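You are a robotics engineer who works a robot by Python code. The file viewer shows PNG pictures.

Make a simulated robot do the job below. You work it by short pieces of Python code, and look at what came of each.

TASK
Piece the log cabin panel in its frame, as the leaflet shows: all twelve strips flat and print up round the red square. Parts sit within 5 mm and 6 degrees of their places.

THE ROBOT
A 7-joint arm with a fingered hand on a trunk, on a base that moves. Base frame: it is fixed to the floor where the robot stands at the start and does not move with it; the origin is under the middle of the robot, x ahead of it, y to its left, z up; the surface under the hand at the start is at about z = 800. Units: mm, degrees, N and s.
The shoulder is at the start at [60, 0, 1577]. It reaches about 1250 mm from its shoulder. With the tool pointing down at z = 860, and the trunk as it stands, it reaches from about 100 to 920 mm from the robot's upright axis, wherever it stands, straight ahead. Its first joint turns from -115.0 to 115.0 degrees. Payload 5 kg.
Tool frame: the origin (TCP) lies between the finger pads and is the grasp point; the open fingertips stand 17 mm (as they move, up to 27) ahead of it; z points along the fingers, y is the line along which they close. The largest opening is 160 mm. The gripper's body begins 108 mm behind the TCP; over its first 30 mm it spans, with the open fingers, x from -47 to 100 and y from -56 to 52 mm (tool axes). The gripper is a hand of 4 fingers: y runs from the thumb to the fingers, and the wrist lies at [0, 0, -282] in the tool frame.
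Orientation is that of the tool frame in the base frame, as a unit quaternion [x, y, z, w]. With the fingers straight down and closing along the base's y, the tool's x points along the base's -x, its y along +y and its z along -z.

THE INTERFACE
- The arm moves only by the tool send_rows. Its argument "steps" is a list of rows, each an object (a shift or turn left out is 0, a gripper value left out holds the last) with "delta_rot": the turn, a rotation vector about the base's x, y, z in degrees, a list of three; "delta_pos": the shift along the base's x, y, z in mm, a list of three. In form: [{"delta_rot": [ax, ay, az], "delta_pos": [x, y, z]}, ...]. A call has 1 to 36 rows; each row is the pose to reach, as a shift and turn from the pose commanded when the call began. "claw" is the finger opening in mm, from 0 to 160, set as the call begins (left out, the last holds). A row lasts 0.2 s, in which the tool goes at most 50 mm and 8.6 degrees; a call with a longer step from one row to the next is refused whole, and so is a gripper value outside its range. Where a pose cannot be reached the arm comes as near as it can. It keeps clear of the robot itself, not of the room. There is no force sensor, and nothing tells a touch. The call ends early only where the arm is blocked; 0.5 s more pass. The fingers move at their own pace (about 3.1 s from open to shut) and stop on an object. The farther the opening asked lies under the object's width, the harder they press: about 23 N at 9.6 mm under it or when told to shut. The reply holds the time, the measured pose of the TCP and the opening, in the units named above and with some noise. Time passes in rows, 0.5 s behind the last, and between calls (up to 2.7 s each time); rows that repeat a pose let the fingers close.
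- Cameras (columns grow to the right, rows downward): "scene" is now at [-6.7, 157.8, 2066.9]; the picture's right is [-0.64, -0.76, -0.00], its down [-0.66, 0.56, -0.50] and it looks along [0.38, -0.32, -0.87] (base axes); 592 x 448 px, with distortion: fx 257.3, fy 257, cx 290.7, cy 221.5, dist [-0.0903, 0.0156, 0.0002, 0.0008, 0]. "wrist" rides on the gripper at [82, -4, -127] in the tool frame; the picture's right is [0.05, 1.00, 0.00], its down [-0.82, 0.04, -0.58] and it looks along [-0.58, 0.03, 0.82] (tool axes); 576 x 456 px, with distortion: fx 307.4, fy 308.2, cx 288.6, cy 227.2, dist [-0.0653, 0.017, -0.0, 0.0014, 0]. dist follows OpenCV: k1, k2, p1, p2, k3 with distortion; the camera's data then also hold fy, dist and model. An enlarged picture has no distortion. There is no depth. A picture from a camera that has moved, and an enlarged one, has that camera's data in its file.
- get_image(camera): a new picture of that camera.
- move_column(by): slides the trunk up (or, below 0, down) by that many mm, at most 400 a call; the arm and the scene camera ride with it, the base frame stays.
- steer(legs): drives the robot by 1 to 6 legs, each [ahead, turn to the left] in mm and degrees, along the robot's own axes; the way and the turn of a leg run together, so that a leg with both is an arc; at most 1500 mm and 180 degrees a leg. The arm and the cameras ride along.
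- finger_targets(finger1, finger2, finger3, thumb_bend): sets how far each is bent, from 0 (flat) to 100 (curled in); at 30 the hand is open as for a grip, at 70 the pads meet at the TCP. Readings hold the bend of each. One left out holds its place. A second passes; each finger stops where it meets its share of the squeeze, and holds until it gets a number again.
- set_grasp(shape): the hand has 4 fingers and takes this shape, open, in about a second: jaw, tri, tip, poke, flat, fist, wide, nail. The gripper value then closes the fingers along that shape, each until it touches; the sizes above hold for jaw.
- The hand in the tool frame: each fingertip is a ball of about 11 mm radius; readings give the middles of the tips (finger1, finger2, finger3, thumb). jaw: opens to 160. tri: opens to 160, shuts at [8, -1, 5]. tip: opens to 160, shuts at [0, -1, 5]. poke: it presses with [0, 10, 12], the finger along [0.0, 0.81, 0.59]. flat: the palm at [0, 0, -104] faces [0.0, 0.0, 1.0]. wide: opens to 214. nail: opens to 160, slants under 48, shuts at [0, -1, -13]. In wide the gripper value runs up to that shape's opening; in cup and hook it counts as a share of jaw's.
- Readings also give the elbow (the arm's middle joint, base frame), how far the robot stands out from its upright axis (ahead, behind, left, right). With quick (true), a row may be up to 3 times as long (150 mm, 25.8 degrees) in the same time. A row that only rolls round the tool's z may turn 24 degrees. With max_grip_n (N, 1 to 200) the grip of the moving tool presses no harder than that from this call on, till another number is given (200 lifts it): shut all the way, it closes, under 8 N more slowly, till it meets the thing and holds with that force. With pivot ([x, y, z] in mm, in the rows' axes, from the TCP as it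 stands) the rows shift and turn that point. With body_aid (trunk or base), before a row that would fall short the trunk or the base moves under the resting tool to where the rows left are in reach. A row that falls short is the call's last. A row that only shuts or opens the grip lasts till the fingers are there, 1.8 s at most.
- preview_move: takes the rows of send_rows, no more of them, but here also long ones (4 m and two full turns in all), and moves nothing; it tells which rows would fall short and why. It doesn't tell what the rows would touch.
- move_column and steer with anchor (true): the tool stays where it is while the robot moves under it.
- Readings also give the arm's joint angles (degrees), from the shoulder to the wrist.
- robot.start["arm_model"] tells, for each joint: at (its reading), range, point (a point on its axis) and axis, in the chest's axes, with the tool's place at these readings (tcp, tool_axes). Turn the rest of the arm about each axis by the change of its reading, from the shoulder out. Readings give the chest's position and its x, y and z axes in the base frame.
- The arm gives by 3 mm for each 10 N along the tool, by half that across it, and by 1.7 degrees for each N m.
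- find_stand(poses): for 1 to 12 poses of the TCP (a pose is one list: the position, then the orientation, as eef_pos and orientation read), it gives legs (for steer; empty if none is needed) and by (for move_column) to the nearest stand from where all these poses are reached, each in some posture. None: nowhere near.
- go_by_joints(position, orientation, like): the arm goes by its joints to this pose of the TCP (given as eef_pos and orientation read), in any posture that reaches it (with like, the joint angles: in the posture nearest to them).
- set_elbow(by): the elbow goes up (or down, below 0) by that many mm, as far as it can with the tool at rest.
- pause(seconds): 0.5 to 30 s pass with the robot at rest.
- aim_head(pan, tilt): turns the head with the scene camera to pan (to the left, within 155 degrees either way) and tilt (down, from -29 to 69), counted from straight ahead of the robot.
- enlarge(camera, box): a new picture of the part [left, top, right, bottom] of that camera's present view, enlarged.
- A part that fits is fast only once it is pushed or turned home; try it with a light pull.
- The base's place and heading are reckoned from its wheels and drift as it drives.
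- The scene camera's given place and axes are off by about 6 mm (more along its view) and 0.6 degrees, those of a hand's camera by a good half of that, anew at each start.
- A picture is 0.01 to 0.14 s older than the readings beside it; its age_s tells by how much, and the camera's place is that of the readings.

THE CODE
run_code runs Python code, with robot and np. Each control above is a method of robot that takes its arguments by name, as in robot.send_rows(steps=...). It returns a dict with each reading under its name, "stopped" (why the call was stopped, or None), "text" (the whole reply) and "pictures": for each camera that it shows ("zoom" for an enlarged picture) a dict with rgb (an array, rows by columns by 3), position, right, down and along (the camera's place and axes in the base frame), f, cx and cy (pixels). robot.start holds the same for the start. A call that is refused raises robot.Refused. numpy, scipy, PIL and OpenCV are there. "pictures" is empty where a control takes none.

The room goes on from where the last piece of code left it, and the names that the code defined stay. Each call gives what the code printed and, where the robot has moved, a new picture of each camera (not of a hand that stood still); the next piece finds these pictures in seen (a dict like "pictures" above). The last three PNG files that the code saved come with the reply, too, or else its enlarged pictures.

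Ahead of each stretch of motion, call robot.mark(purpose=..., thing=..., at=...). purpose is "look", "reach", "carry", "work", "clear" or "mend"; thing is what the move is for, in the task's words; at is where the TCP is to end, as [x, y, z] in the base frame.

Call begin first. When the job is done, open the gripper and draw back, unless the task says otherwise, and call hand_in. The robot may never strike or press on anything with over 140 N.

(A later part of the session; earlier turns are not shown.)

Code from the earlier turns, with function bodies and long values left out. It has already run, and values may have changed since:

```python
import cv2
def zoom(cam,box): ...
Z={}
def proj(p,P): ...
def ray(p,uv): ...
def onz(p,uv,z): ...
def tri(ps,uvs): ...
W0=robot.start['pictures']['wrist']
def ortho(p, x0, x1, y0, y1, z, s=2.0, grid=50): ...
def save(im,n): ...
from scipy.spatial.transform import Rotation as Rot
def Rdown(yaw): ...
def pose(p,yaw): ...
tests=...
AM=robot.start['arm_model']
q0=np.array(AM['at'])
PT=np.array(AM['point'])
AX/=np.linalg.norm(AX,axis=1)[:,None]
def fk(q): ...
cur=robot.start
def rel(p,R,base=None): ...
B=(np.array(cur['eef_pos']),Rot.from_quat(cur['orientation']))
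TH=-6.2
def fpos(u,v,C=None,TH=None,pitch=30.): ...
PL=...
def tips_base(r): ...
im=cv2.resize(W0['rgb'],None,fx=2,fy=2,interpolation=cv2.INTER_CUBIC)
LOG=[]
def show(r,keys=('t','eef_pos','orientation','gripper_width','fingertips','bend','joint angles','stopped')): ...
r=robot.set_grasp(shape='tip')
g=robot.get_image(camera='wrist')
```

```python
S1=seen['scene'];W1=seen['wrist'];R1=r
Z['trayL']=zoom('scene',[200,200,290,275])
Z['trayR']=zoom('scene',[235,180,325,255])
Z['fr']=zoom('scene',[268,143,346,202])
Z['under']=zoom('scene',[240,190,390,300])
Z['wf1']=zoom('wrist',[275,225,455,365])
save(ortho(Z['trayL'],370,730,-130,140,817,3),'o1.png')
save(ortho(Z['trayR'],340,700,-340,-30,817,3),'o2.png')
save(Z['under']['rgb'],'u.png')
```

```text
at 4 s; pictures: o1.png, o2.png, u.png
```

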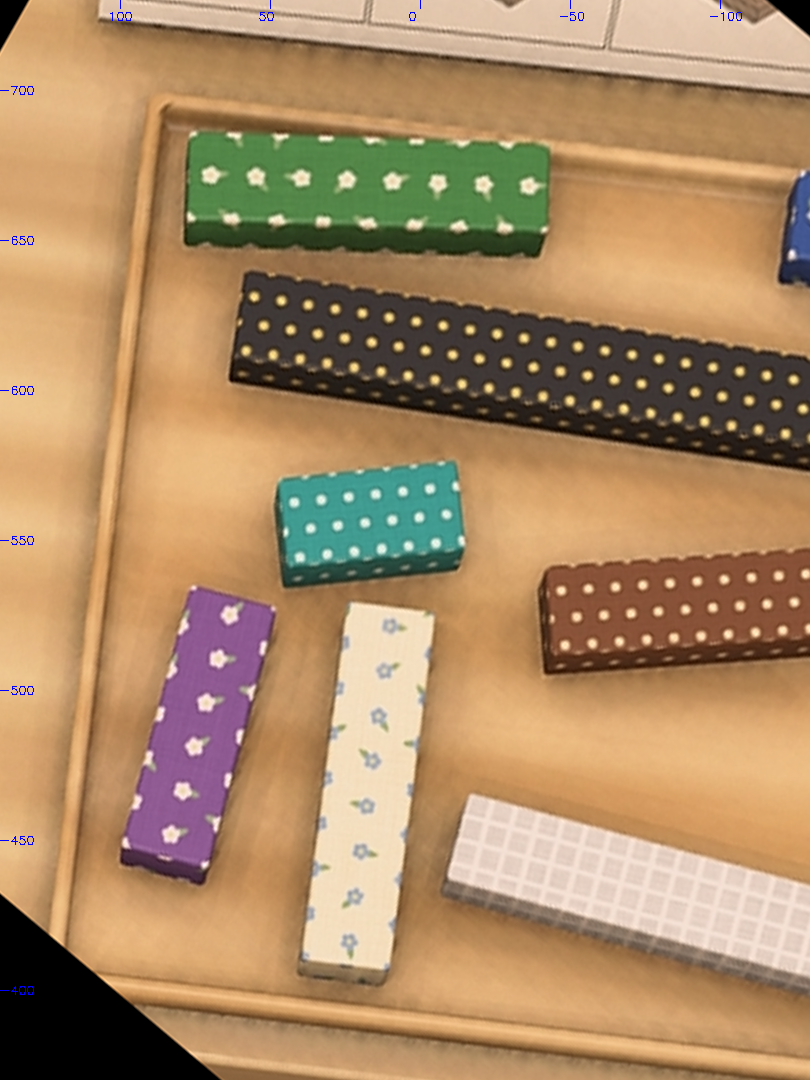

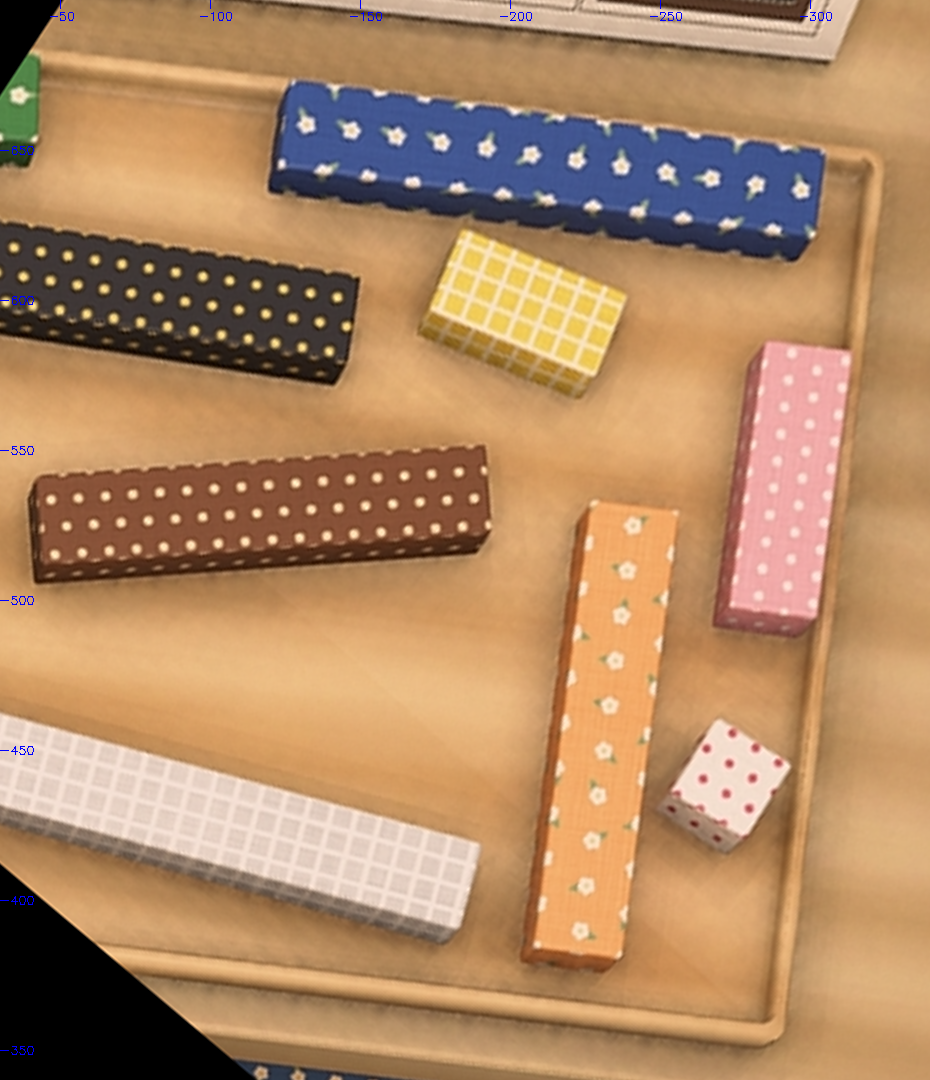

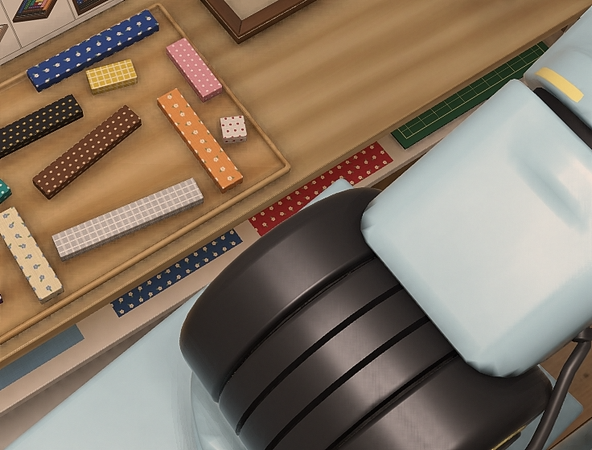

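```python
CMD={'p':np.array([340.0,-655.8,1029.3]),'R':Rot.from_quat(R1['orientation']),'yaw':0.0}
def dense(wps,rad):
    # wps: list of [x,y,z,yaw]; rad: rounding length at each inner waypoint
    W=np.array(wps,float);out=[W[0]]
    def L(a,b): return max(np.linalg.norm((b-a)[:3]),abs(b[3]-a[3])*5.7,1e-6)
    def line(a,b):
        n=max(2,int(L(a,b)*2));return [a+(b-a)*t for t in np.linspace(0,1,n)[1:]]
    last=W[0]
    for i in range(1,len(W)-1):
        ra=rad[i-1] if np.iterable(rad) else rad
        ra,rb=(ra if np.iterable(ra) else (ra,ra))
        a=W[i]+(W[i-1]-W[i])*min(ra/L(W[i],W[i-1]),.5 if i>1 else 1);b=W[i]+(W[i+1]-W[i])*min(rb/L(W[i],W[i+1]),.5 if i<len(W)-2 else 1)
        out+=line(last,a)
        out+=[(1-t)**2*a+2*t*(1-t)*W[i]+t*t*b for t in np.linspace(0,1,200)[1:]];last=b
    out+=line(last,W[-1]);return np.array(out)
def timed(D,vmax=46,acc=14,v0=3,v1=2):
    ds=np.maximum(np.linalg.norm(np.diff(D[:,:3],axis=0),axis=1),np.abs(np.diff(D[:,3]))*5.7)+1e-9
    s=np.r_[0,np.cumsum(ds)];S=s[-1]
    v=np.minimum(vmax,np.minimum(np.sqrt(v0**2+2*acc*s),np.sqrt(v1**2+2*acc*.7*(S-s))))
    t=np.r_[0,np.cumsum(ds/((v[1:]+v[:-1])/2))];n=max(1,int(np.ceil(t[-1])))
    tt=np.linspace(0,t[-1],n+1)[1:]
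    return np.stack([np.interp(tt,t,D[:,k]) for k in range(4)],1)
def plan(wps,rad=30,**kw):
    return timed(dense([[*CMD['p'],CMD['yaw']]]+[list(w) for w in wps],rad),**kw)
def send(P,claw=None,grip=None,preview=False,quiet=False):
    global LAST
    rows=[rel(p[:3],Rdown(p[3]),(CMD['p'],CMD['R'])) for p in P]
    if preview: return robot.preview_move(steps=rows)['text'].split('\n')[0][:200]
    kw={}
    if claw is not None: kw['claw']=float(claw)
    if grip is not None: kw['max_grip_n']=grip
    r=robot.send_rows(steps=rows,**kw)
    CMD['p']=np.array(P[-1][:3],float);CMD['R']=Rdown(P[-1][3]);CMD['yaw']=float(P[-1][3])
    LAST=r;LOG.append((np.array(P[-1]),{k:v for k,v in r.items() if k!='pictures'}))
    if not quiet:
        e=(Rot.from_quat(r['orientation'])*CMD['R'].inv()).as_rotvec(degrees=True)
        print(f"rows {len(P)} t {r['t']} cmd {np.round(P[-1],1)} meas-cmd {np.round(np.array(r['eef_pos'])-CMD['p'],1)} rot {e.round(2)} w {r['gripper_width']} tips {r['fingertips'][1]} {r['fingertips'][3]} stopped {r['stopped']}")
    return r
def go(wps,rad=30,claw=None,grip=None,hold=0,**kw):
    P=plan(wps,rad,**kw)
    if hold: P=np.vstack([P]+[P[-1:]]*hold)
    return send(P,claw,grip)
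V={}
def snap(name,boxes=()):
    v={'r':{k:x for k,x in LAST.items() if k!='pictures'},'cmd':(CMD['p'].copy(),CMD['yaw'])}
    v['full']=robot.get_image(camera='wrist')['pictures']['wrist']
    v['z']=[zoom('wrist',b) for b in boxes]
    V[name]=v;return v
LAST=R1
v=snap('start',[[275,225,455,365]])
for i in range(3):
    p=robot.get_image(camera='wrist')['pictures']['wrist'];print(p['position'],p['along'],p['right'])
robot.mark(purpose='reach',thing='white square strip',at=[441,-272,828])
r=go([[405,-410,950,-70]],claw=44)
print(r['text'])
v=snap('a1')
```

```text
[ 257.5 -660.2 1156.4] [ 0.5772  0.029  -0.816 ] [-5.080e-02  9.987e-01 -5.000e-04]
[ 257.5 -660.2 1156.4] [ 0.5772  0.029  -0.816 ] [-5.080e-02  9.987e-01 -5.000e-04]
[ 257.5 -660.2 1156.4] [ 0.5772  0.029  -0.816 ] [-5.080e-02  9.987e-01 -5.000e-04]
rows 13 t 7.3 cmd [ 405. -410.  950.  -70.] meas-cmd [ 0.3 -0.8 -0.2] rot [-0.29 -0.22 -0.05] w 44.6 tips [0.5, 31.5, 6.9] [-0.2, -36.1, 3.8] stopped None
t: 7.3
eef_pos: [405.3, -410.8, 949.8]
orientation: [0.574, 0.819, -0.001, 0.003]
gripper_width: 44.6
shape: tip
bend: [2.0, 60.0, 2.0, 58.0]
fingertips: [[30.6, 123.8, -14.6], [0.5, 31.5, 6.9], [-30.2, 123.9, -14.3], [-0.2, -36.1, 3.8]]
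joint angles: [62.9, 51.1, 15.0, 119.9, -50.5, 15.1, -23.9]
elbow: [260.7, -363.6, 1668.7]
joints allow a turn about the tool's z of: [310.0, -170.0]
trunk travel left (down, up): [-742.0, 248.0]
robot x, y, heading: [0.2, -2.6, -0.1]
stands out: [550.0, 310.0, 350.0, 479.0]
chest position: [-0.2, 0.1, 1387.1]
chest axes: [[1.0, 0.0, -0.0002], [0.0, 1.0, 0.0002], [0.0002, -0.0002, 1.0]]
head pan, tilt: [-40.1, 60.0]
at 7 s; pictures: scene, wrist, 077_zoom.png
```

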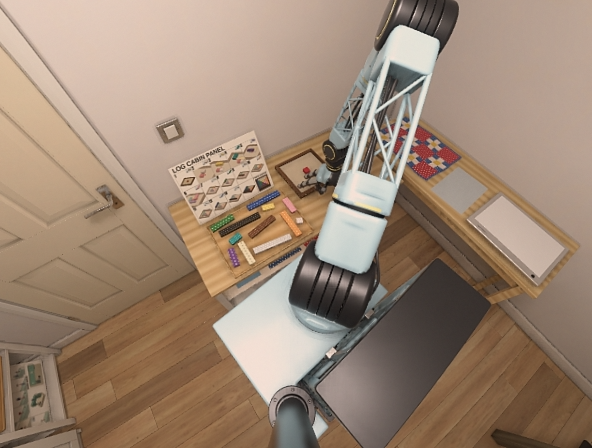

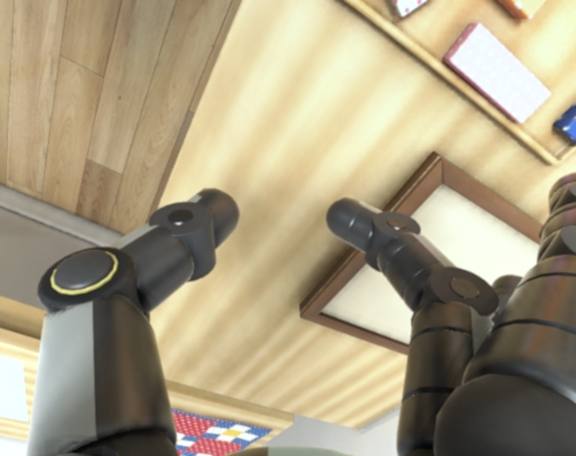

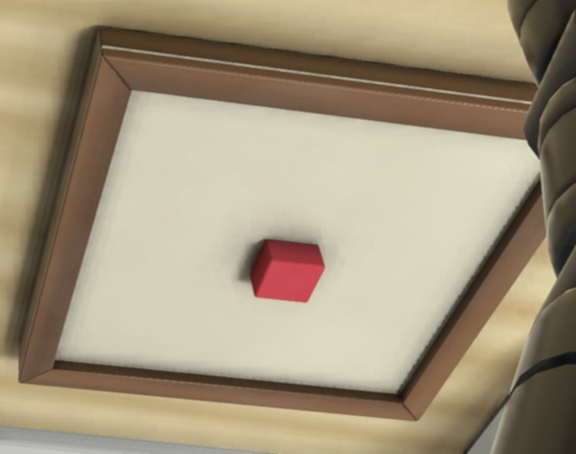

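```python
v=V['a1']
v['z']=[zoom('wrist',b) for b in ([380,0,576,155],[390,135,500,222],[280,265,380,345],[140,160,260,255],[315,175,435,270])]
def mosaic(ims,cols=2):
    h=max(i.shape[0] for i in ims);w=max(i.shape[1] for i in ims);rows=(len(ims)+cols-1)//cols
    o=np.zeros((rows*h,cols*w,3),np.uint8)
    for k,i in enumerate(ims): o[(k//cols)*h:(k//cols)*h+i.shape[0],(k%cols)*w:(k%cols)*w+i.shape[1]]=i
    return o
save(mosaic([z['rgb'] for z in v['z'][:3]]),'m1.png')
save(mosaic([z['rgb'] for z in v['z'][3:]]),'m2.png')
def to_tool(p,r):
    R=Rot.from_quat(r['orientation']).inv();q=dict(p)
    q['position']=R.apply(p['position']-np.array(r['eef_pos']))
    for k in ('right','down','along'): q[k]=R.apply(p[k])
    return q
ct=to_tool(v['full'],v['r']);print(ct['position'],ct['right'],ct['down'],ct['along'])
def onx(p,uv,x):
    d=ray(p,uv);return p['position']+d*((x-p['position'][0])/d[:,0])[:,None]
print(onx(ct,[[180,216],[85,270],[398,222],[465,288]],13))
```

```text
[  82.3396853    -3.64577229 -127.30814809] [ 5.19662119e-02  9.98664570e-01 -1.17987857e-05] [-0.81695416  0.04247595 -0.57518366] [-0.57434074  0.02995694  0.81805124]
[[ 13.         -44.02905716 -23.94225475]
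 [ 13.         -65.31322322 -57.11319004]
 [ 13.          45.88061705 -21.37140909]
 [ 13.          57.35213798 -58.59124571]]
at 7 s; pictures: m1.png, m2.png
```

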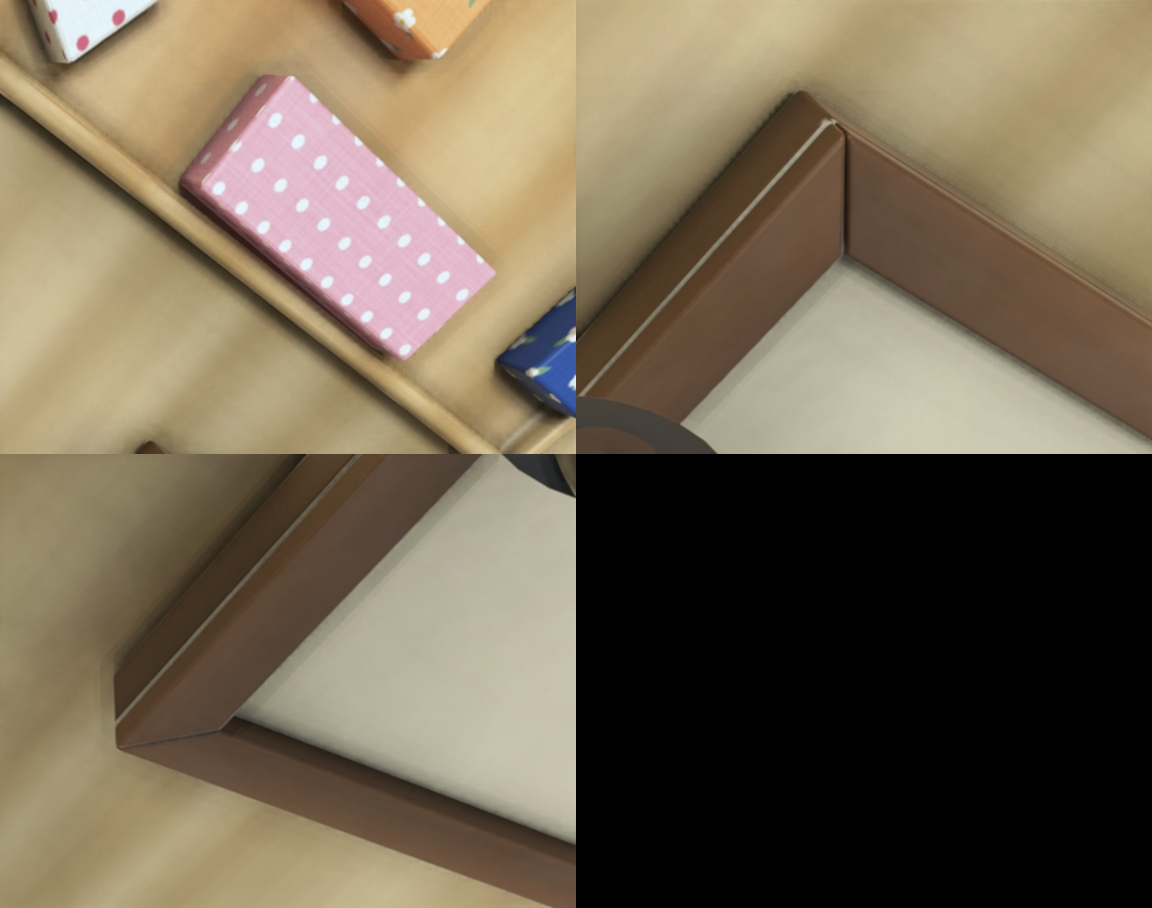

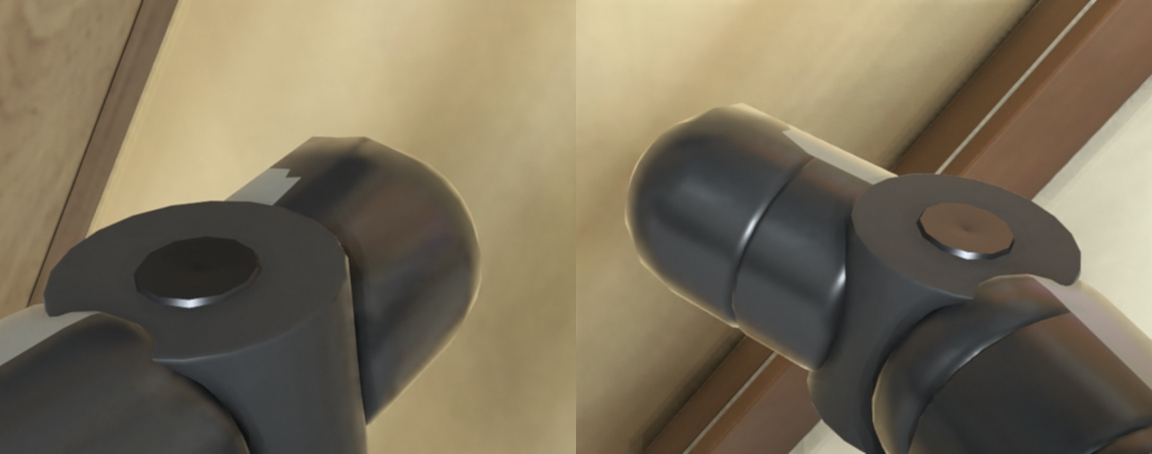

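```python
r=go([[441,-272,905,-123],[441,-272,875,-123]],rad=25)
v=snap('a2')
save(cv2.resize(v['full']['rgb'],None,fx=2,fy=2,interpolation=cv2.INTER_CUBIC),'f.png')
```

```text
rows 11 t 9.9 cmd [ 441. -272.  875. -123.] meas-cmd [1.  0.6 0.5] rot [-0.11  0.2   0.23] w 44.6 tips [0.6, 31.5, 5.6] [-0.8, -35.6, 3.8] stopped None
at 10 s; pictures: scene, wrist, f.png
```

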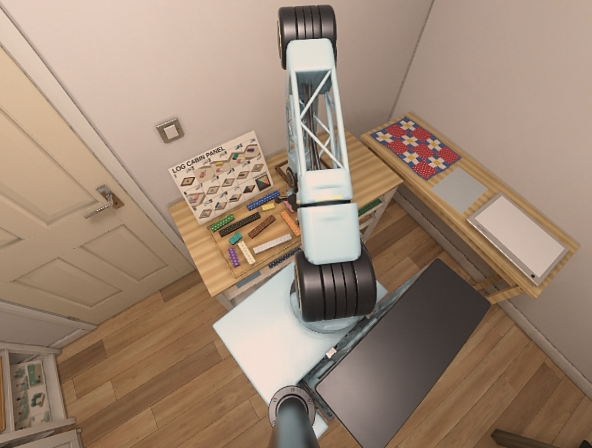

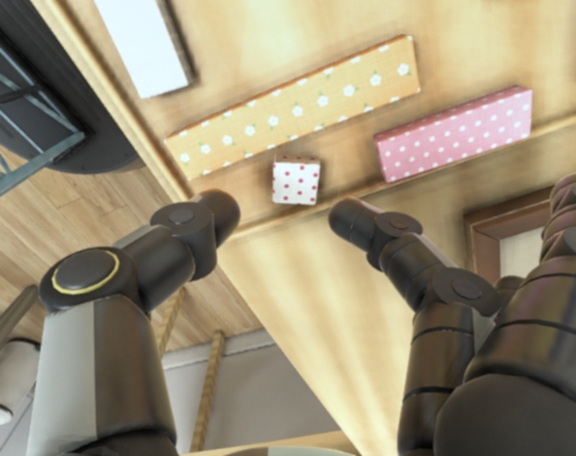

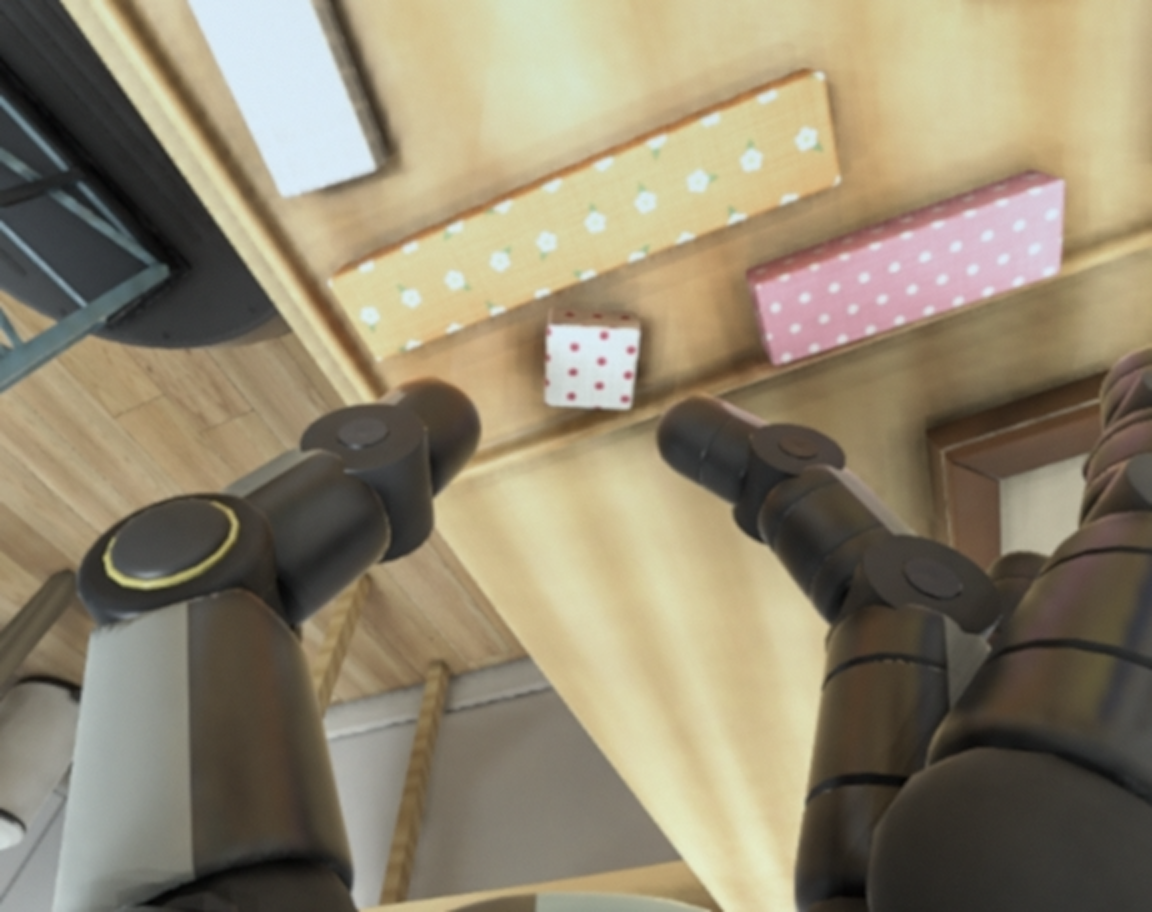

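```python
v=V['a2']
v['z']=[zoom('wrist',b) for b in ([245,135,350,218],[365,70,545,212],[450,180,560,267],[150,90,260,177],[350,20,450,99],[140,20,440,257])]
save(mosaic([z['rgb'] for z in v['z'][:4]]),'m1.png')
save(mosaic([z['rgb'] for z in v['z'][4:]]),'m2.png')
save(cv2.resize(V['start']['z'][0]['rgb'],None,fx=2,fy=2,interpolation=cv2.INTER_CUBIC),'m3.png')
```

```text
at 10 s; pictures: m1.png, m2.png, m3.png
```

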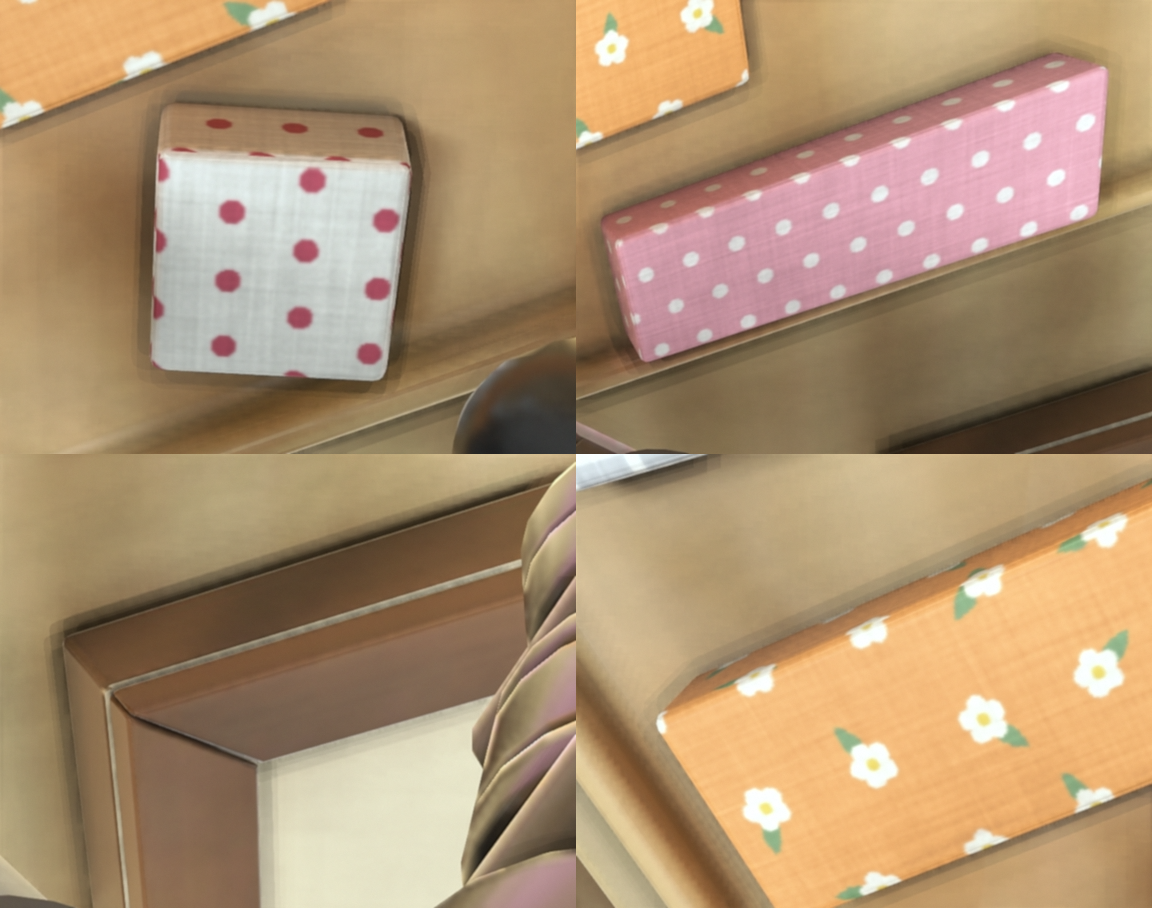

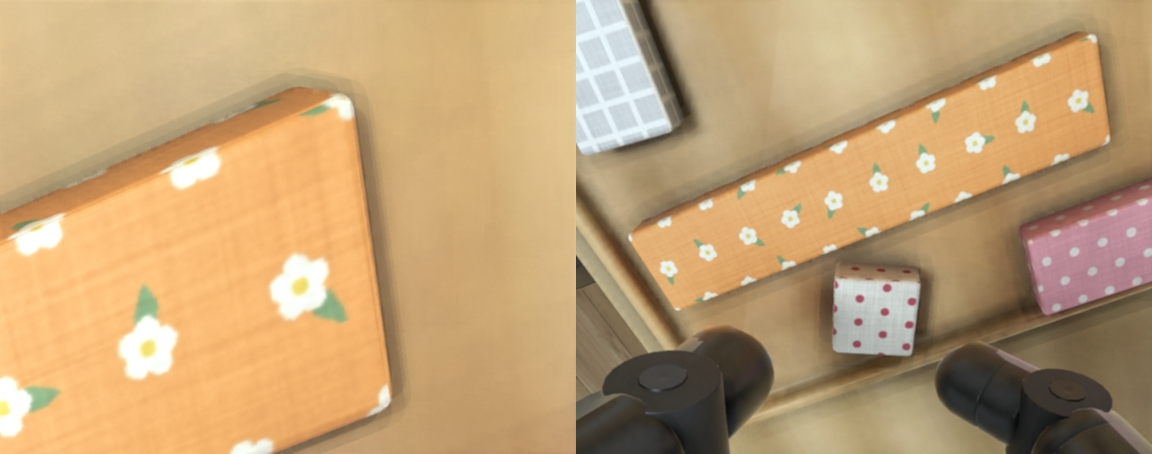

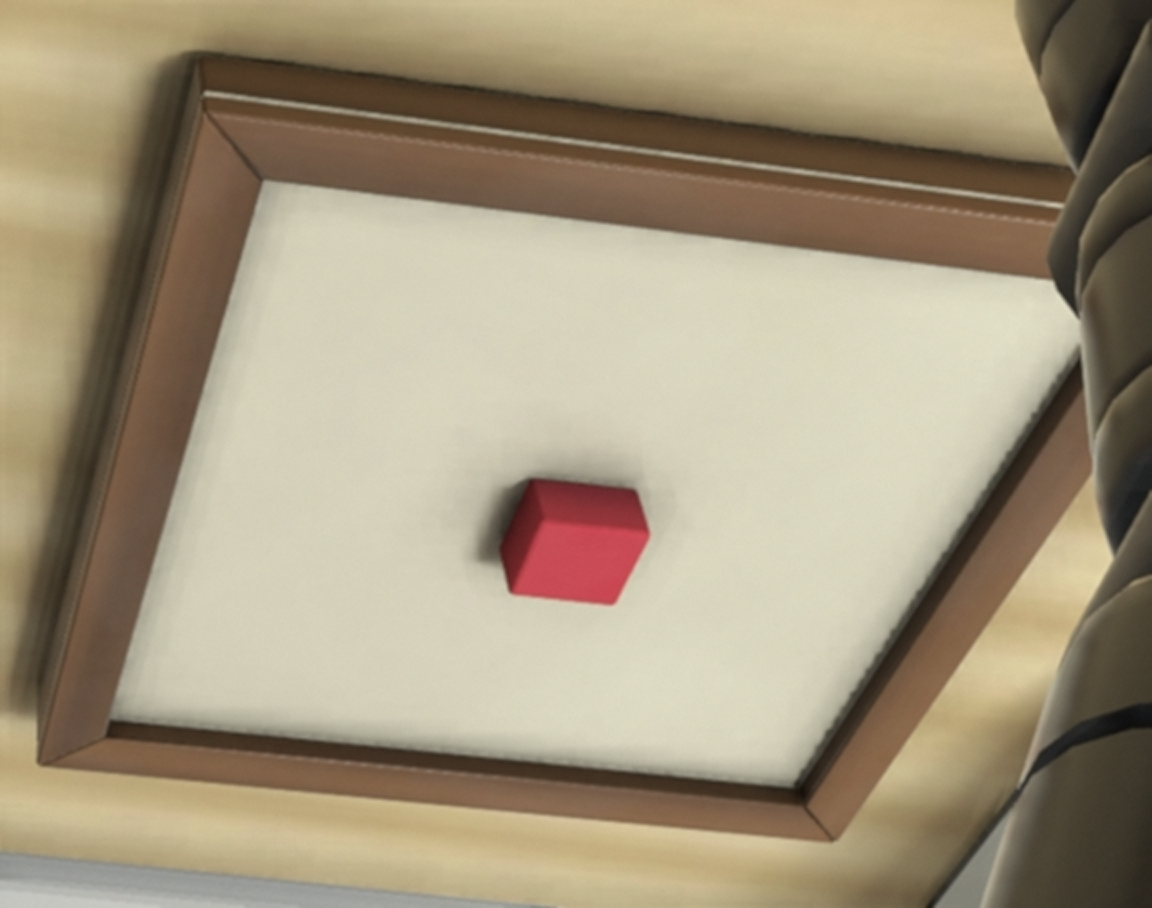

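```python
from scipy.optimize import least_squares
def corr(p,v,dc,dv=None):
    # dc: camera error in tool frame (3 mm, 3 deg); dv: pose noise of the view in base frame
    Rt=v['Rt'];q=dict(p)
    Rc=Rot.from_rotvec(Rt.apply(np.radians(dc[3:6])));pos=p['position']+Rt.apply(dc[:3])
    if dv is not None: Rc=Rot.from_rotvec(np.radians(dv[3:6]))*Rc;pos=pos+dv[:3]
    q['position']=pos
    for k in ('right','down','along'): q[k]=Rc.apply(p[k])
    return q
for v in V.values(): v['Rt']=Rot.from_quat(v['r']['orientation'])
SG={'BL':(-1,-1),'BR':(1,-1),'TR':(1,1),'TL':(-1,1)}
h=lambda U,Vv:((U-.5)/2,(Vv-.5)/2)
obs=[('start',0,'it','BR',h(262,179),.7),('start',0,'it','TR',h(107,737),.7),('start',0,'it','TL',h(806,806),.7),('start',0,'if','TR',h(111,720),1),('start',0,'if','TL',h(799,788),1),
('start',0,'ob','BR',h(201,56),1.5),('start',0,'ot','TR',h(38,765),1.5),('start',0,'ot','TL',h(835,842),1.5),('start',0,'ot','BR',h(205,108),1.5),
('start',0,'rt','BR',h(542,521),1),('start',0,'rt','BL',h(651,532),1),('start',0,'rt','TL',h(614,606),1),('start',0,'rt','TR',h(509,595),1),('start',0,'rb','BR',h(530,478),1),('start',0,'rb','BL',h(637,488),1),('start',0,'rb','TR',h(499,549),1),
('a1',1,'it','BL',(269,254),1.5),('a1',1,'ob','BL',(225,90),3),('a1',2,'it','BR',(221,277),1.5),('a1',2,'if','BR',(235,262),1.5),('a1',2,'ot','BR',(116,295),3),
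('a2',2,'it','BL',(258,309),1.5),('a2',2,'ob','BL',(64,184),3)]
d1=[(218,188),(405,350),(258,165),(424,314),(275,120),(462,295),(345,243)]
d2=[(85,349),(503,213),(100,305),(479,177),(70,274),(509,122),(282,244)]
names=['start','a1','a2']
def fpt(F,kind,c):
    cx,cy,th,hi,zt,zf,ho,zb,zo,hr,zr=F
    hh,z={'it':(hi,zt),'if':(hi,zf),'ob':(ho,zb),'ot':(ho,zo),'rt':(hr,zr),'rb':(hr,zf)}[kind]
    return np.r_[fpos(SG[c][0]*hh,SG[c][1]*hh,np.array([cx,cy]),th,1.),z]
def res(x):
    dc=x[:6];F=x[6:17];zd=x[17];dv=x[18:36].reshape(3,6);D=x[36:].reshape(-1,2);o=[]
    for n,i,kind,c,uv,s in obs:
        o+=list((proj(corr(V[n]['z'][i],V[n],dc,dv[names.index(n)]),fpt(F,kind,c))[0]-uv)/s)
    P=np.c_[D,np.full(len(D),zd)]
    o+=list((proj(corr(V['a1']['z'][0],V['a1'],dc,dv[1]),P)-d1).ravel()/.7)
    o+=list((proj(corr(V['a2']['z'][1],V['a2'],dc,dv[2]),P)-d2).ravel()/.7)
    o+=list(dc/[2,2,2,.3,.3,.3])+list((dv/[.3,.3,.3,.05,.05,.05]).ravel())
    return np.array(o)
x0=np.r_[np.zeros(6),654,-508,-6,106,812,806,124,800,812,15,820,817,np.zeros(18),onz(V['a2']['z'][1],d2,817)[:,:2].ravel()]
s=least_squares(res,x0);cov=np.linalg.inv(s.jac.T@s.jac);sd=np.sqrt(np.diag(cov))
np.set_printoptions(suppress=True,precision=2,linewidth=160)
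print('dc',s.x[:6],sd[:6]);print('F',s.x[6:17],sd[6:17]);print('zd',s.x[17]);print(s.x[18:36].reshape(3,6));print(s.fun.round(1))
DC=s.x[:6].copy();ZT=s.x[17]
pw=corr(V['a2']['z'][0],V['a2'],DC)
T=onz(pw,[[158,151],[412,162],[385,381],[150,369]],ZT);print(T,T.mean(0),np.linalg.norm(T-np.roll(T,1,0),axis=1))
for z in (801,802,803,804,805): print(z,proj(pw,np.c_[T[:2,:2],[z,z]]).ravel())
```

```text
dc [ 1.44 -1.16 -0.08  0.01  0.07 -0.45] [1.06 1.17 2.   0.09 0.1  0.19]
F [ 647.02 -510.98   -5.82  105.45  825.37  820.34  122.95  805.49  824.84   14.45  834.49] [0.57 0.66 0.2  0.4  2.26 2.28 0.51 2.37 2.31 0.17 2.27]
zd 822.2881878259974
[[ 0.08  0.16  0.22  0.03 -0.03  0.04]
 [-0.34 -0.2  -0.09  0.    0.04 -0.04]
 [ 0.27  0.04 -0.12  0.01 -0.02  0.02]]
[ 0.7  0.8  0.1 -0.5 -0.4 -1.1 -2.   0.5  0.6  0.6 -1.2 -0.1  0.  -0.2  1.1 -0.3 -1.1  0.  -0.1  0.1  0.3  0.6  0.7 -0.4  0.  -0.6  0.6 -0.1  0.8  1.   0.3
  0.7 -0.4  0.9  0.  -0.1  4.4  0.5 -6.1 -1.5  1.7  0.1  0.3 -0.7 -0.2  0.3  0.1 -0.3  0.1  0.4 -0.3 -0.   0.  -0.2 -0.4 -0.1  0.7 -0.2 -0.3  0.2  0.2  0.3
 -0.3 -0.2  0.1 -0.2  0.1  0.1  0.2 -0.2  0.   0.5 -0.1 -0.4  0.7 -0.6 -0.   0.   0.2 -1.5  0.3  0.5  0.7  0.7 -0.7  0.8 -1.1 -0.7 -0.3  0.   0.9 -0.9  0.9
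  0.1 -0.4  0.3 -0.3  0.4]
[[ 435.4  -262.03  822.29]
 [ 460.27 -277.56  822.29]
 [ 444.36 -302.49  822.29]
 [ 419.51 -286.52  822.29]] [ 439.88 -282.15  822.29] [29.19 29.32 29.57 29.54]
801 [164.96  81.5  398.03  91.83]
802 [164.66  84.51 398.63  94.86]
803 [164.35  87.54 399.24  97.92]
804 [164.04  90.59 399.85 101.01]
805 [163.73  93.67 400.46 104.12]
at 10 s; pictures: none, as the robot has not moved
```

```python
FR=s.x[6:17].copy()
def ball(im,p,T,rad=11,col=(255,0,0)):
    d=T-p['position'];L=np.linalg.norm(d);d/=L;a=np.cross(d,[0,0,1]);a/=np.linalg.norm(a);b=np.cross(d,a)
    th=np.linspace(0,2*np.pi,60)[:,None];rr=rad*L/np.sqrt(L*L-rad*rad)
    for u in proj(p,T+rr*(np.cos(th)*a+np.sin(th)*b)): cv2.circle(im,(int(round(u[0])),int(round(u[1]))),1,col,-1)
ims=[]
for i,k in ((3,3),(4,1)):
    p=corr(V['a1']['z'][i],V['a1'],DC);im=p['rgb'].copy();ball(im,p,tips_base(V['a1']['r'])[k]);ims.append(im)
for p,r_ in ((V['a2']['z'][5],V['a2']),):
    p=corr(p,r_,DC);im=p['rgb'].copy()
    for T in tips_base(r_['r']): ball(im,p,T)
    ims.append(im)
save(mosaic(ims),'m1.png')
save(cv2.resize(Z['fr']['rgb'],None,fx=2,fy=2,interpolation=cv2.INTER_CUBIC),'m2.png')
save(cv2.resize(Z['trayR']['rgb'],None,fx=2,fy=2,interpolation=cv2.INTER_CUBIC),'m3.png')
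```

```text
at 10 s; pictures: m1.png, m2.png, m3.png
```

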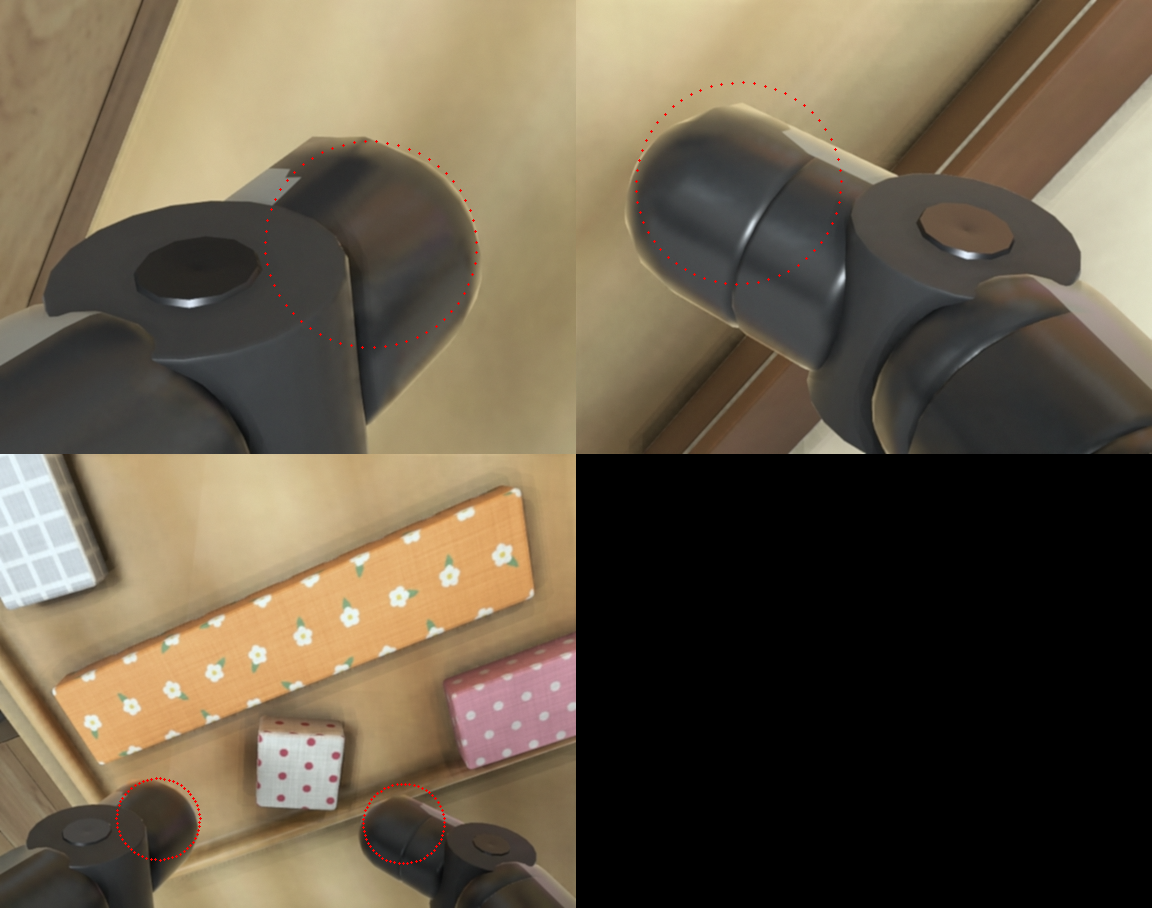

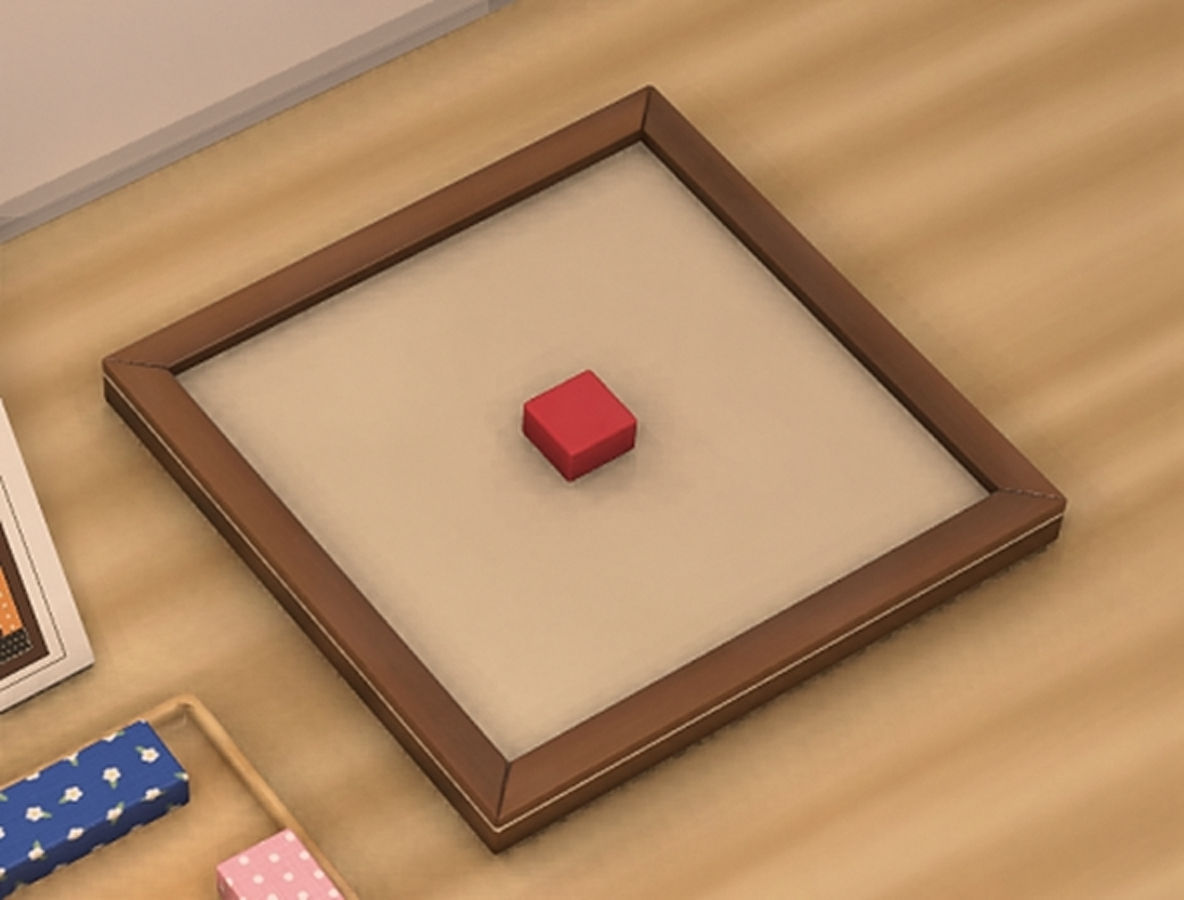

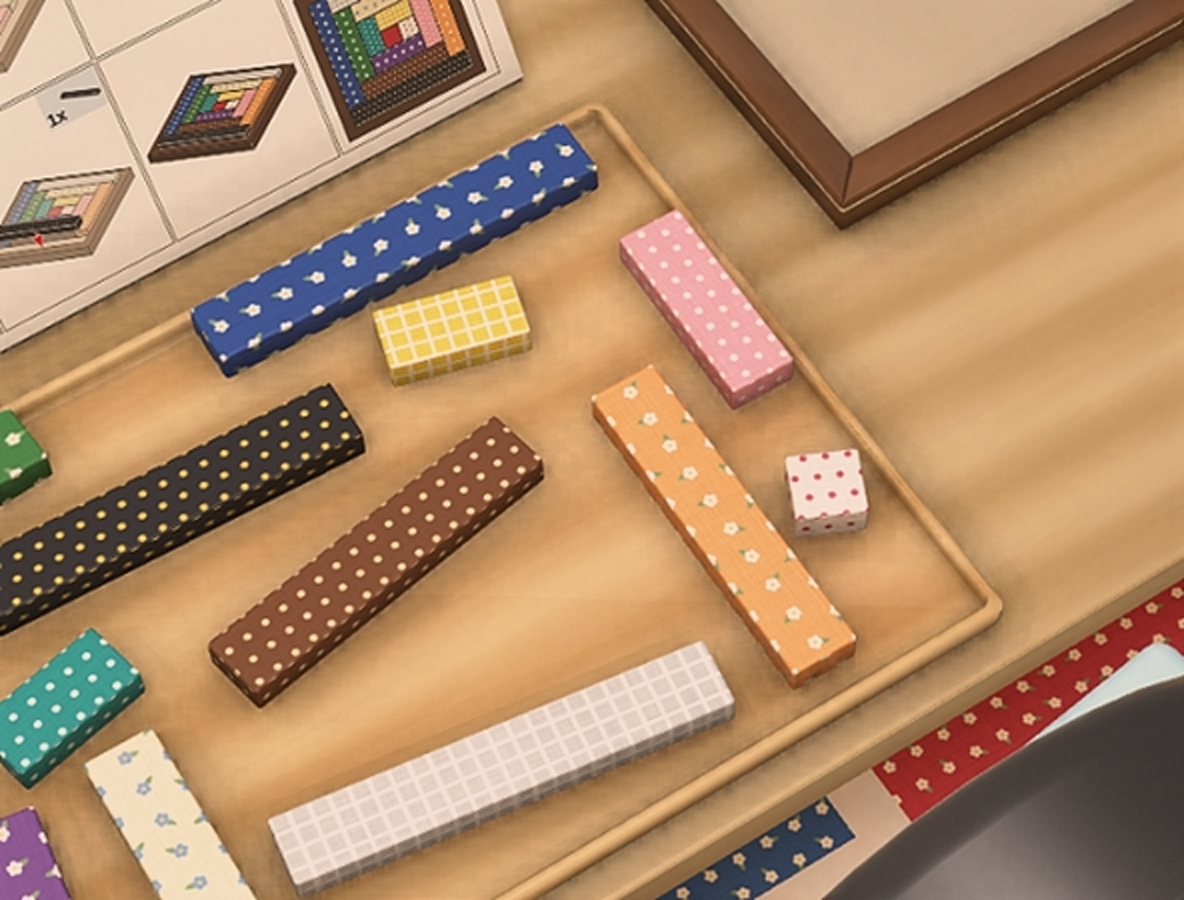

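```python
from scipy.ndimage import gaussian_filter1d
def corrS(p,d):
    q=dict(p);Rc=Rot.from_rotvec(np.radians(d[3:6]));q['position']=p['position']+d[:3]
    for k in ('right','down','along'): q[k]=Rc.apply(p[k])
    return q
so=[('fr',fpt(FR,'it',c),h(*uv)) for c,uv in (('TL',(170,368)),('TR',(642,131)),('BR',(997,489)),('BL',(510,762)))]
so+=[('fr',fpt(FR,'rt',c),h(*uv)) for c,uv in (('TL',(523,405)),('TR',(591,369)),('BR',(637,417)),('BL',(570,453)))]
so+=[('trayR',T_,h(*uv)) for T_,uv in zip(onz(pw,[[158,151],[412,162],[385,381],[150,369]],ZT),((794,518),(786,455),(858,449),(867,511)))]
po=corr(V['a2']['z'][5],V['a2'],DC)
so+=[('trayR',T_,h(*uv)) for T_,uv in zip(onz(po,[[668-576,269],[1078-576,100]],ZT),((814,641),(649,419)))]
def rs(d): return np.r_[np.concatenate([(proj(corrS(Z[n],d),P)[0]-uv)/.5 for n,P,uv in so]),d/[6,6,6,.6,.6,.6]]
ss=least_squares(rs,np.zeros(6));DS=ss.x;print(DS,ss.fun.round(1))
def axes(a):
    t=np.radians(a);return np.array([-np.sin(t),np.cos(t),0]),np.array([-np.cos(t),-np.sin(t),0])  # long axis (tool y), across (tool x)
def box_edges(p,x,y,a,L,W,zt,th=14,bottom=True):
    e,w=axes(a);c=np.array([x,y,zt]);E=[]
    for nm,n,t,d,l in (('e+',e,w,L/2,W),('e-',-e,w,L/2,W),('w+',w,e,W/2,L),('w-',-w,e,W/2,L)):
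        m=c+n*d;face=(p['position']-m)@n>0
        E.append((nm,m,n,t,l,0.6 if face else 1.))
        if face and bottom: E.append((nm+'b',m-[0,0,th],n,t,l,.7))
    return E
def sample(p,P):
    uv=proj(p,P.reshape(-1,3)).astype(np.float32);H,W=p['rgb'].shape[:2]
    ok=(uv[:,0]>1)&(uv[:,0]<W-2)&(uv[:,1]>1)&(uv[:,1]<H-2)
    im=cv2.remap(p['rgb'].astype(np.float32),uv[:,0].reshape(P.shape[:2]),uv[:,1].reshape(P.shape[:2]),cv2.INTER_LINEAR)
    return im,ok.reshape(P.shape[:2])
def profiles(p,x,y,a,L,W,zt,rng,bottom=True,skip=()):
    off=np.arange(-rng-2.5,rng+2.51,.1);out=[]
    for nm,m,n,t,l,wt in box_edges(p,x,y,a,L,W,zt,bottom=bottom):
        if nm in skip: continue
        k=max(3,int(l/10));b=np.linspace(-l/2+1.5,l/2-1.5,k+1)
        for i in range(k):
            s_=np.linspace(b[i],b[i+1],20)
            im,ok=sample(p,m+off[:,None,None]*n+s_[None,:,None]*t)
            if not ok.all(): continue
            g=np.linalg.norm(np.median(gaussian_filter1d(np.sqrt(im+10),2,axis=0,order=1),axis=1),axis=1)
            out.append((nm,m+s_.mean()*t,n,wt,off,g))
    return out
def fit_box(pics,x,y,a,L,zt,W=29.4,rng=3,bottom=True,skip=(),verbose=False):
    for rg,st in ((rng,.25),(.8,.05)):
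        pr=sum([profiles(p,x,y,a,L,W,zt,rg,bottom,skip) for p in pics],[])
        e,w=axes(a);g_=np.arange(-rg,rg+1e-6,st);am=np.linspace(-1,1,21)*min(rg,2)/max(L/2,15)
        U,Vv,A=np.meshgrid(g_,g_,am,indexing='ij');sc=np.zeros(U.shape)
        for nm,m,n,wt,off,g in pr:
            rr=m-[x,y,zt];d=U*(e@n)+Vv*(w@n)+A*(-rr[1]*n[0]+rr[0]*n[1])
            sc+=wt*np.interp(d,off,np.sqrt(g))
        i=np.unravel_index(sc.argmax(),sc.shape)
        x,y=(np.array([x,y,0])+U[i]*e+Vv[i]*w)[:2];a=a+np.degrees(A[i])
    if verbose:
        pr=sum([profiles(p,x,y,a,L,W,zt,0,bottom,skip) for p in pics],[]);o={}
        for nm,m,n,wt,off,g in pr:
            k=np.abs(off)<1.3;o.setdefault(nm,[]).append(off[k][g[k].argmax()])
        print('  edge offsets',{k:round(float(np.median(v)),2) for k,v in o.items()})
    return np.array([x,y,a])
def draw_box(im,f,x,y,a,L,zt,W=29.4,col=(255,0,0)):
    e,w=axes(a);c=np.array([x,y,zt])
    P=[c+i*e*L/2+j*w*W/2 for i,j in ((1,1),(1,-1),(-1,-1),(-1,1))]
    for i in range(4):
        for u in f(np.linspace(P[i],P[(i+1)%4],max(4,int(np.linalg.norm(P[i]-P[(i+1)%4])/1.5)))):
            if 0<=u[0]<im.shape[1]-1 and 0<=u[1]<im.shape[0]-1: im[int(round(u[1])),int(round(u[0]))]=col
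sL,sR=corrS(Z['trayL'],DS),corrS(Z['trayR'],DS)
init={'white':(441,-272.5,-122),'yellow':(599,-207,-22),'teal':(558,17,6),'purple':(488,74,-105),'pink':(540.5,-293,-97),'cream':(468,17,-97),'green':(669,17,-2),'brown':(532,-118,4),'orange':(457,-232,-97),'gray':(430,-100,-15),'blue':(647,-214,-7.5),'black':(610,-45,-8)}
TR={};LEN={k:PL[k][0]*30-.6 for k in PL}
for k,(x,y,a) in init.items():
    p=sL if y>-50 else sR;p0=Z['trayL'] if y>-50 else Z['trayR']
    x,y,_=onz(p,proj(p0,[x,y,817]),ZT)[0]
    f=fit_box([p],x,y,a,LEN[k],ZT);TR[k]=fit_box([p],*f,LEN[k],ZT,rng=1.5,verbose=True);print(k,TR[k])
def oview(p,x0,x1,y0,y1,z,s):
    return ortho(p,x0,x1,y0,y1,z,s),(lambda P:np.c_[(y1-np.atleast_2d(P)[:,1])*s,(x1-np.atleast_2d(P)[:,0])*s])
for nm,p,b in (('o1.png',sL,(365,730,-170,130)),('o2.png',sR,(340,700,-350,-10))):
    im,f=oview(p,*b,ZT,3)
    for k in TR:
        draw_box(im,f,*TR[k],LEN[k],ZT);e,w=axes(TR[k][2])
        for sg in (1,-1):
            u=f(np.r_[TR[k][:2],0]+sg*e*(LEN[k]/2+14))[0];cv2.circle(im,(int(u[0]),int(u[1])),33,(0,0,0),1)
    save(im,nm)
```

```text
[  2.12 -23.46  22.42   1.     0.24  -0.08] [  2.3   5.4  -1.2  -4.1  -1.7  -2.6   1.4   2.5   0.9  -0.4  -1.7   0.    0.3   3.2   1.5   3.4   3.8   3.2   0.6   3.5   0.8   0.7   2.9   1.8   4.1   4.4
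 -14.7 -23.3   0.4  -3.9   3.7   1.7   0.4  -0.1]
  edge offsets {'e+': 0.0, 'e-': 0.0, 'e-b': -0.1, 'w+': 0.4, 'w+b': -0.7, 'w-': -0.3}
white [ 440.9  -282.37 -123.53]
  edge offsets {'e+': 0.6, 'e+b': -0.1, 'e-': 0.2, 'w+': 0.1, 'w+b': 0.3, 'w-': 0.3}
yellow [ 600.88 -214.57  -22.54]
  edge offsets {'e+': -0.3, 'e+b': 0.1, 'e-': 1.1, 'w+': 0.3, 'w+b': 0.1, 'w-': 0.5}
teal [562.65   9.73   5.23]
  edge offsets {'e+': 1.2, 'e-': 0.0, 'e-b': 0.2, 'w+': -0.15, 'w-': 0.35, 'w-b': -0.25}
purple [ 491.31   67.96 -104.9 ]
  edge offsets {'e+': 0.6, 'e-': 0.3, 'e-b': 0.5, 'w+': -0.1, 'w+b': 0.15, 'w-': 0.1}
pink [ 540.85 -301.73  -97.62]
  edge offsets {'e+': 0.0, 'e-': 1.2, 'e-b': 1.0, 'w+': 0.5, 'w+b': -0.1, 'w-': 0.1}
cream [472.3   10.   -97.38]
  edge offsets {'e+': 0.3, 'e+b': -0.2, 'e-': 1.2, 'w+': 0.3, 'w+b': 0.2, 'w-': 0.4}
green [674.6   11.8   -2.77]
  edge offsets {'e+': -0.2, 'e+b': 0.2, 'e-': 1.2, 'w+': 0.5, 'w+b': 0.1, 'w-': 0.3}
brown [ 534.25 -124.94    3.29]
  edge offsets {'e+': 1.2, 'e-': -0.2, 'e-b': -0.4, 'w+': 0.0, 'w+b': 0.1, 'w-': 0.15}
orange [ 456.71 -240.1   -97.25]
  edge offsets {'e+': 0.4, 'e+b': 0.05, 'e-': -1.3, 'w+': 0.4, 'w+b': -1.3, 'w-': 0.3}
gray [ 430.24 -106.4   -15.64]
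  edge offsets {'e+': 0.7, 'e+b': 0.3, 'e-': 1.2, 'w+': 0.2, 'w+b': 0.0, 'w-': 0.0}
blue [ 649.32 -221.37   -8.22]
  edge offsets {'e+': 0.3, 'e-': 0.1, 'w+': 0.35, 'w+b': 0.1, 'w-': 0.2}
black [612.95 -52.84  -9.4 ]
at 10 s; pictures: o1.png, o2.png
```

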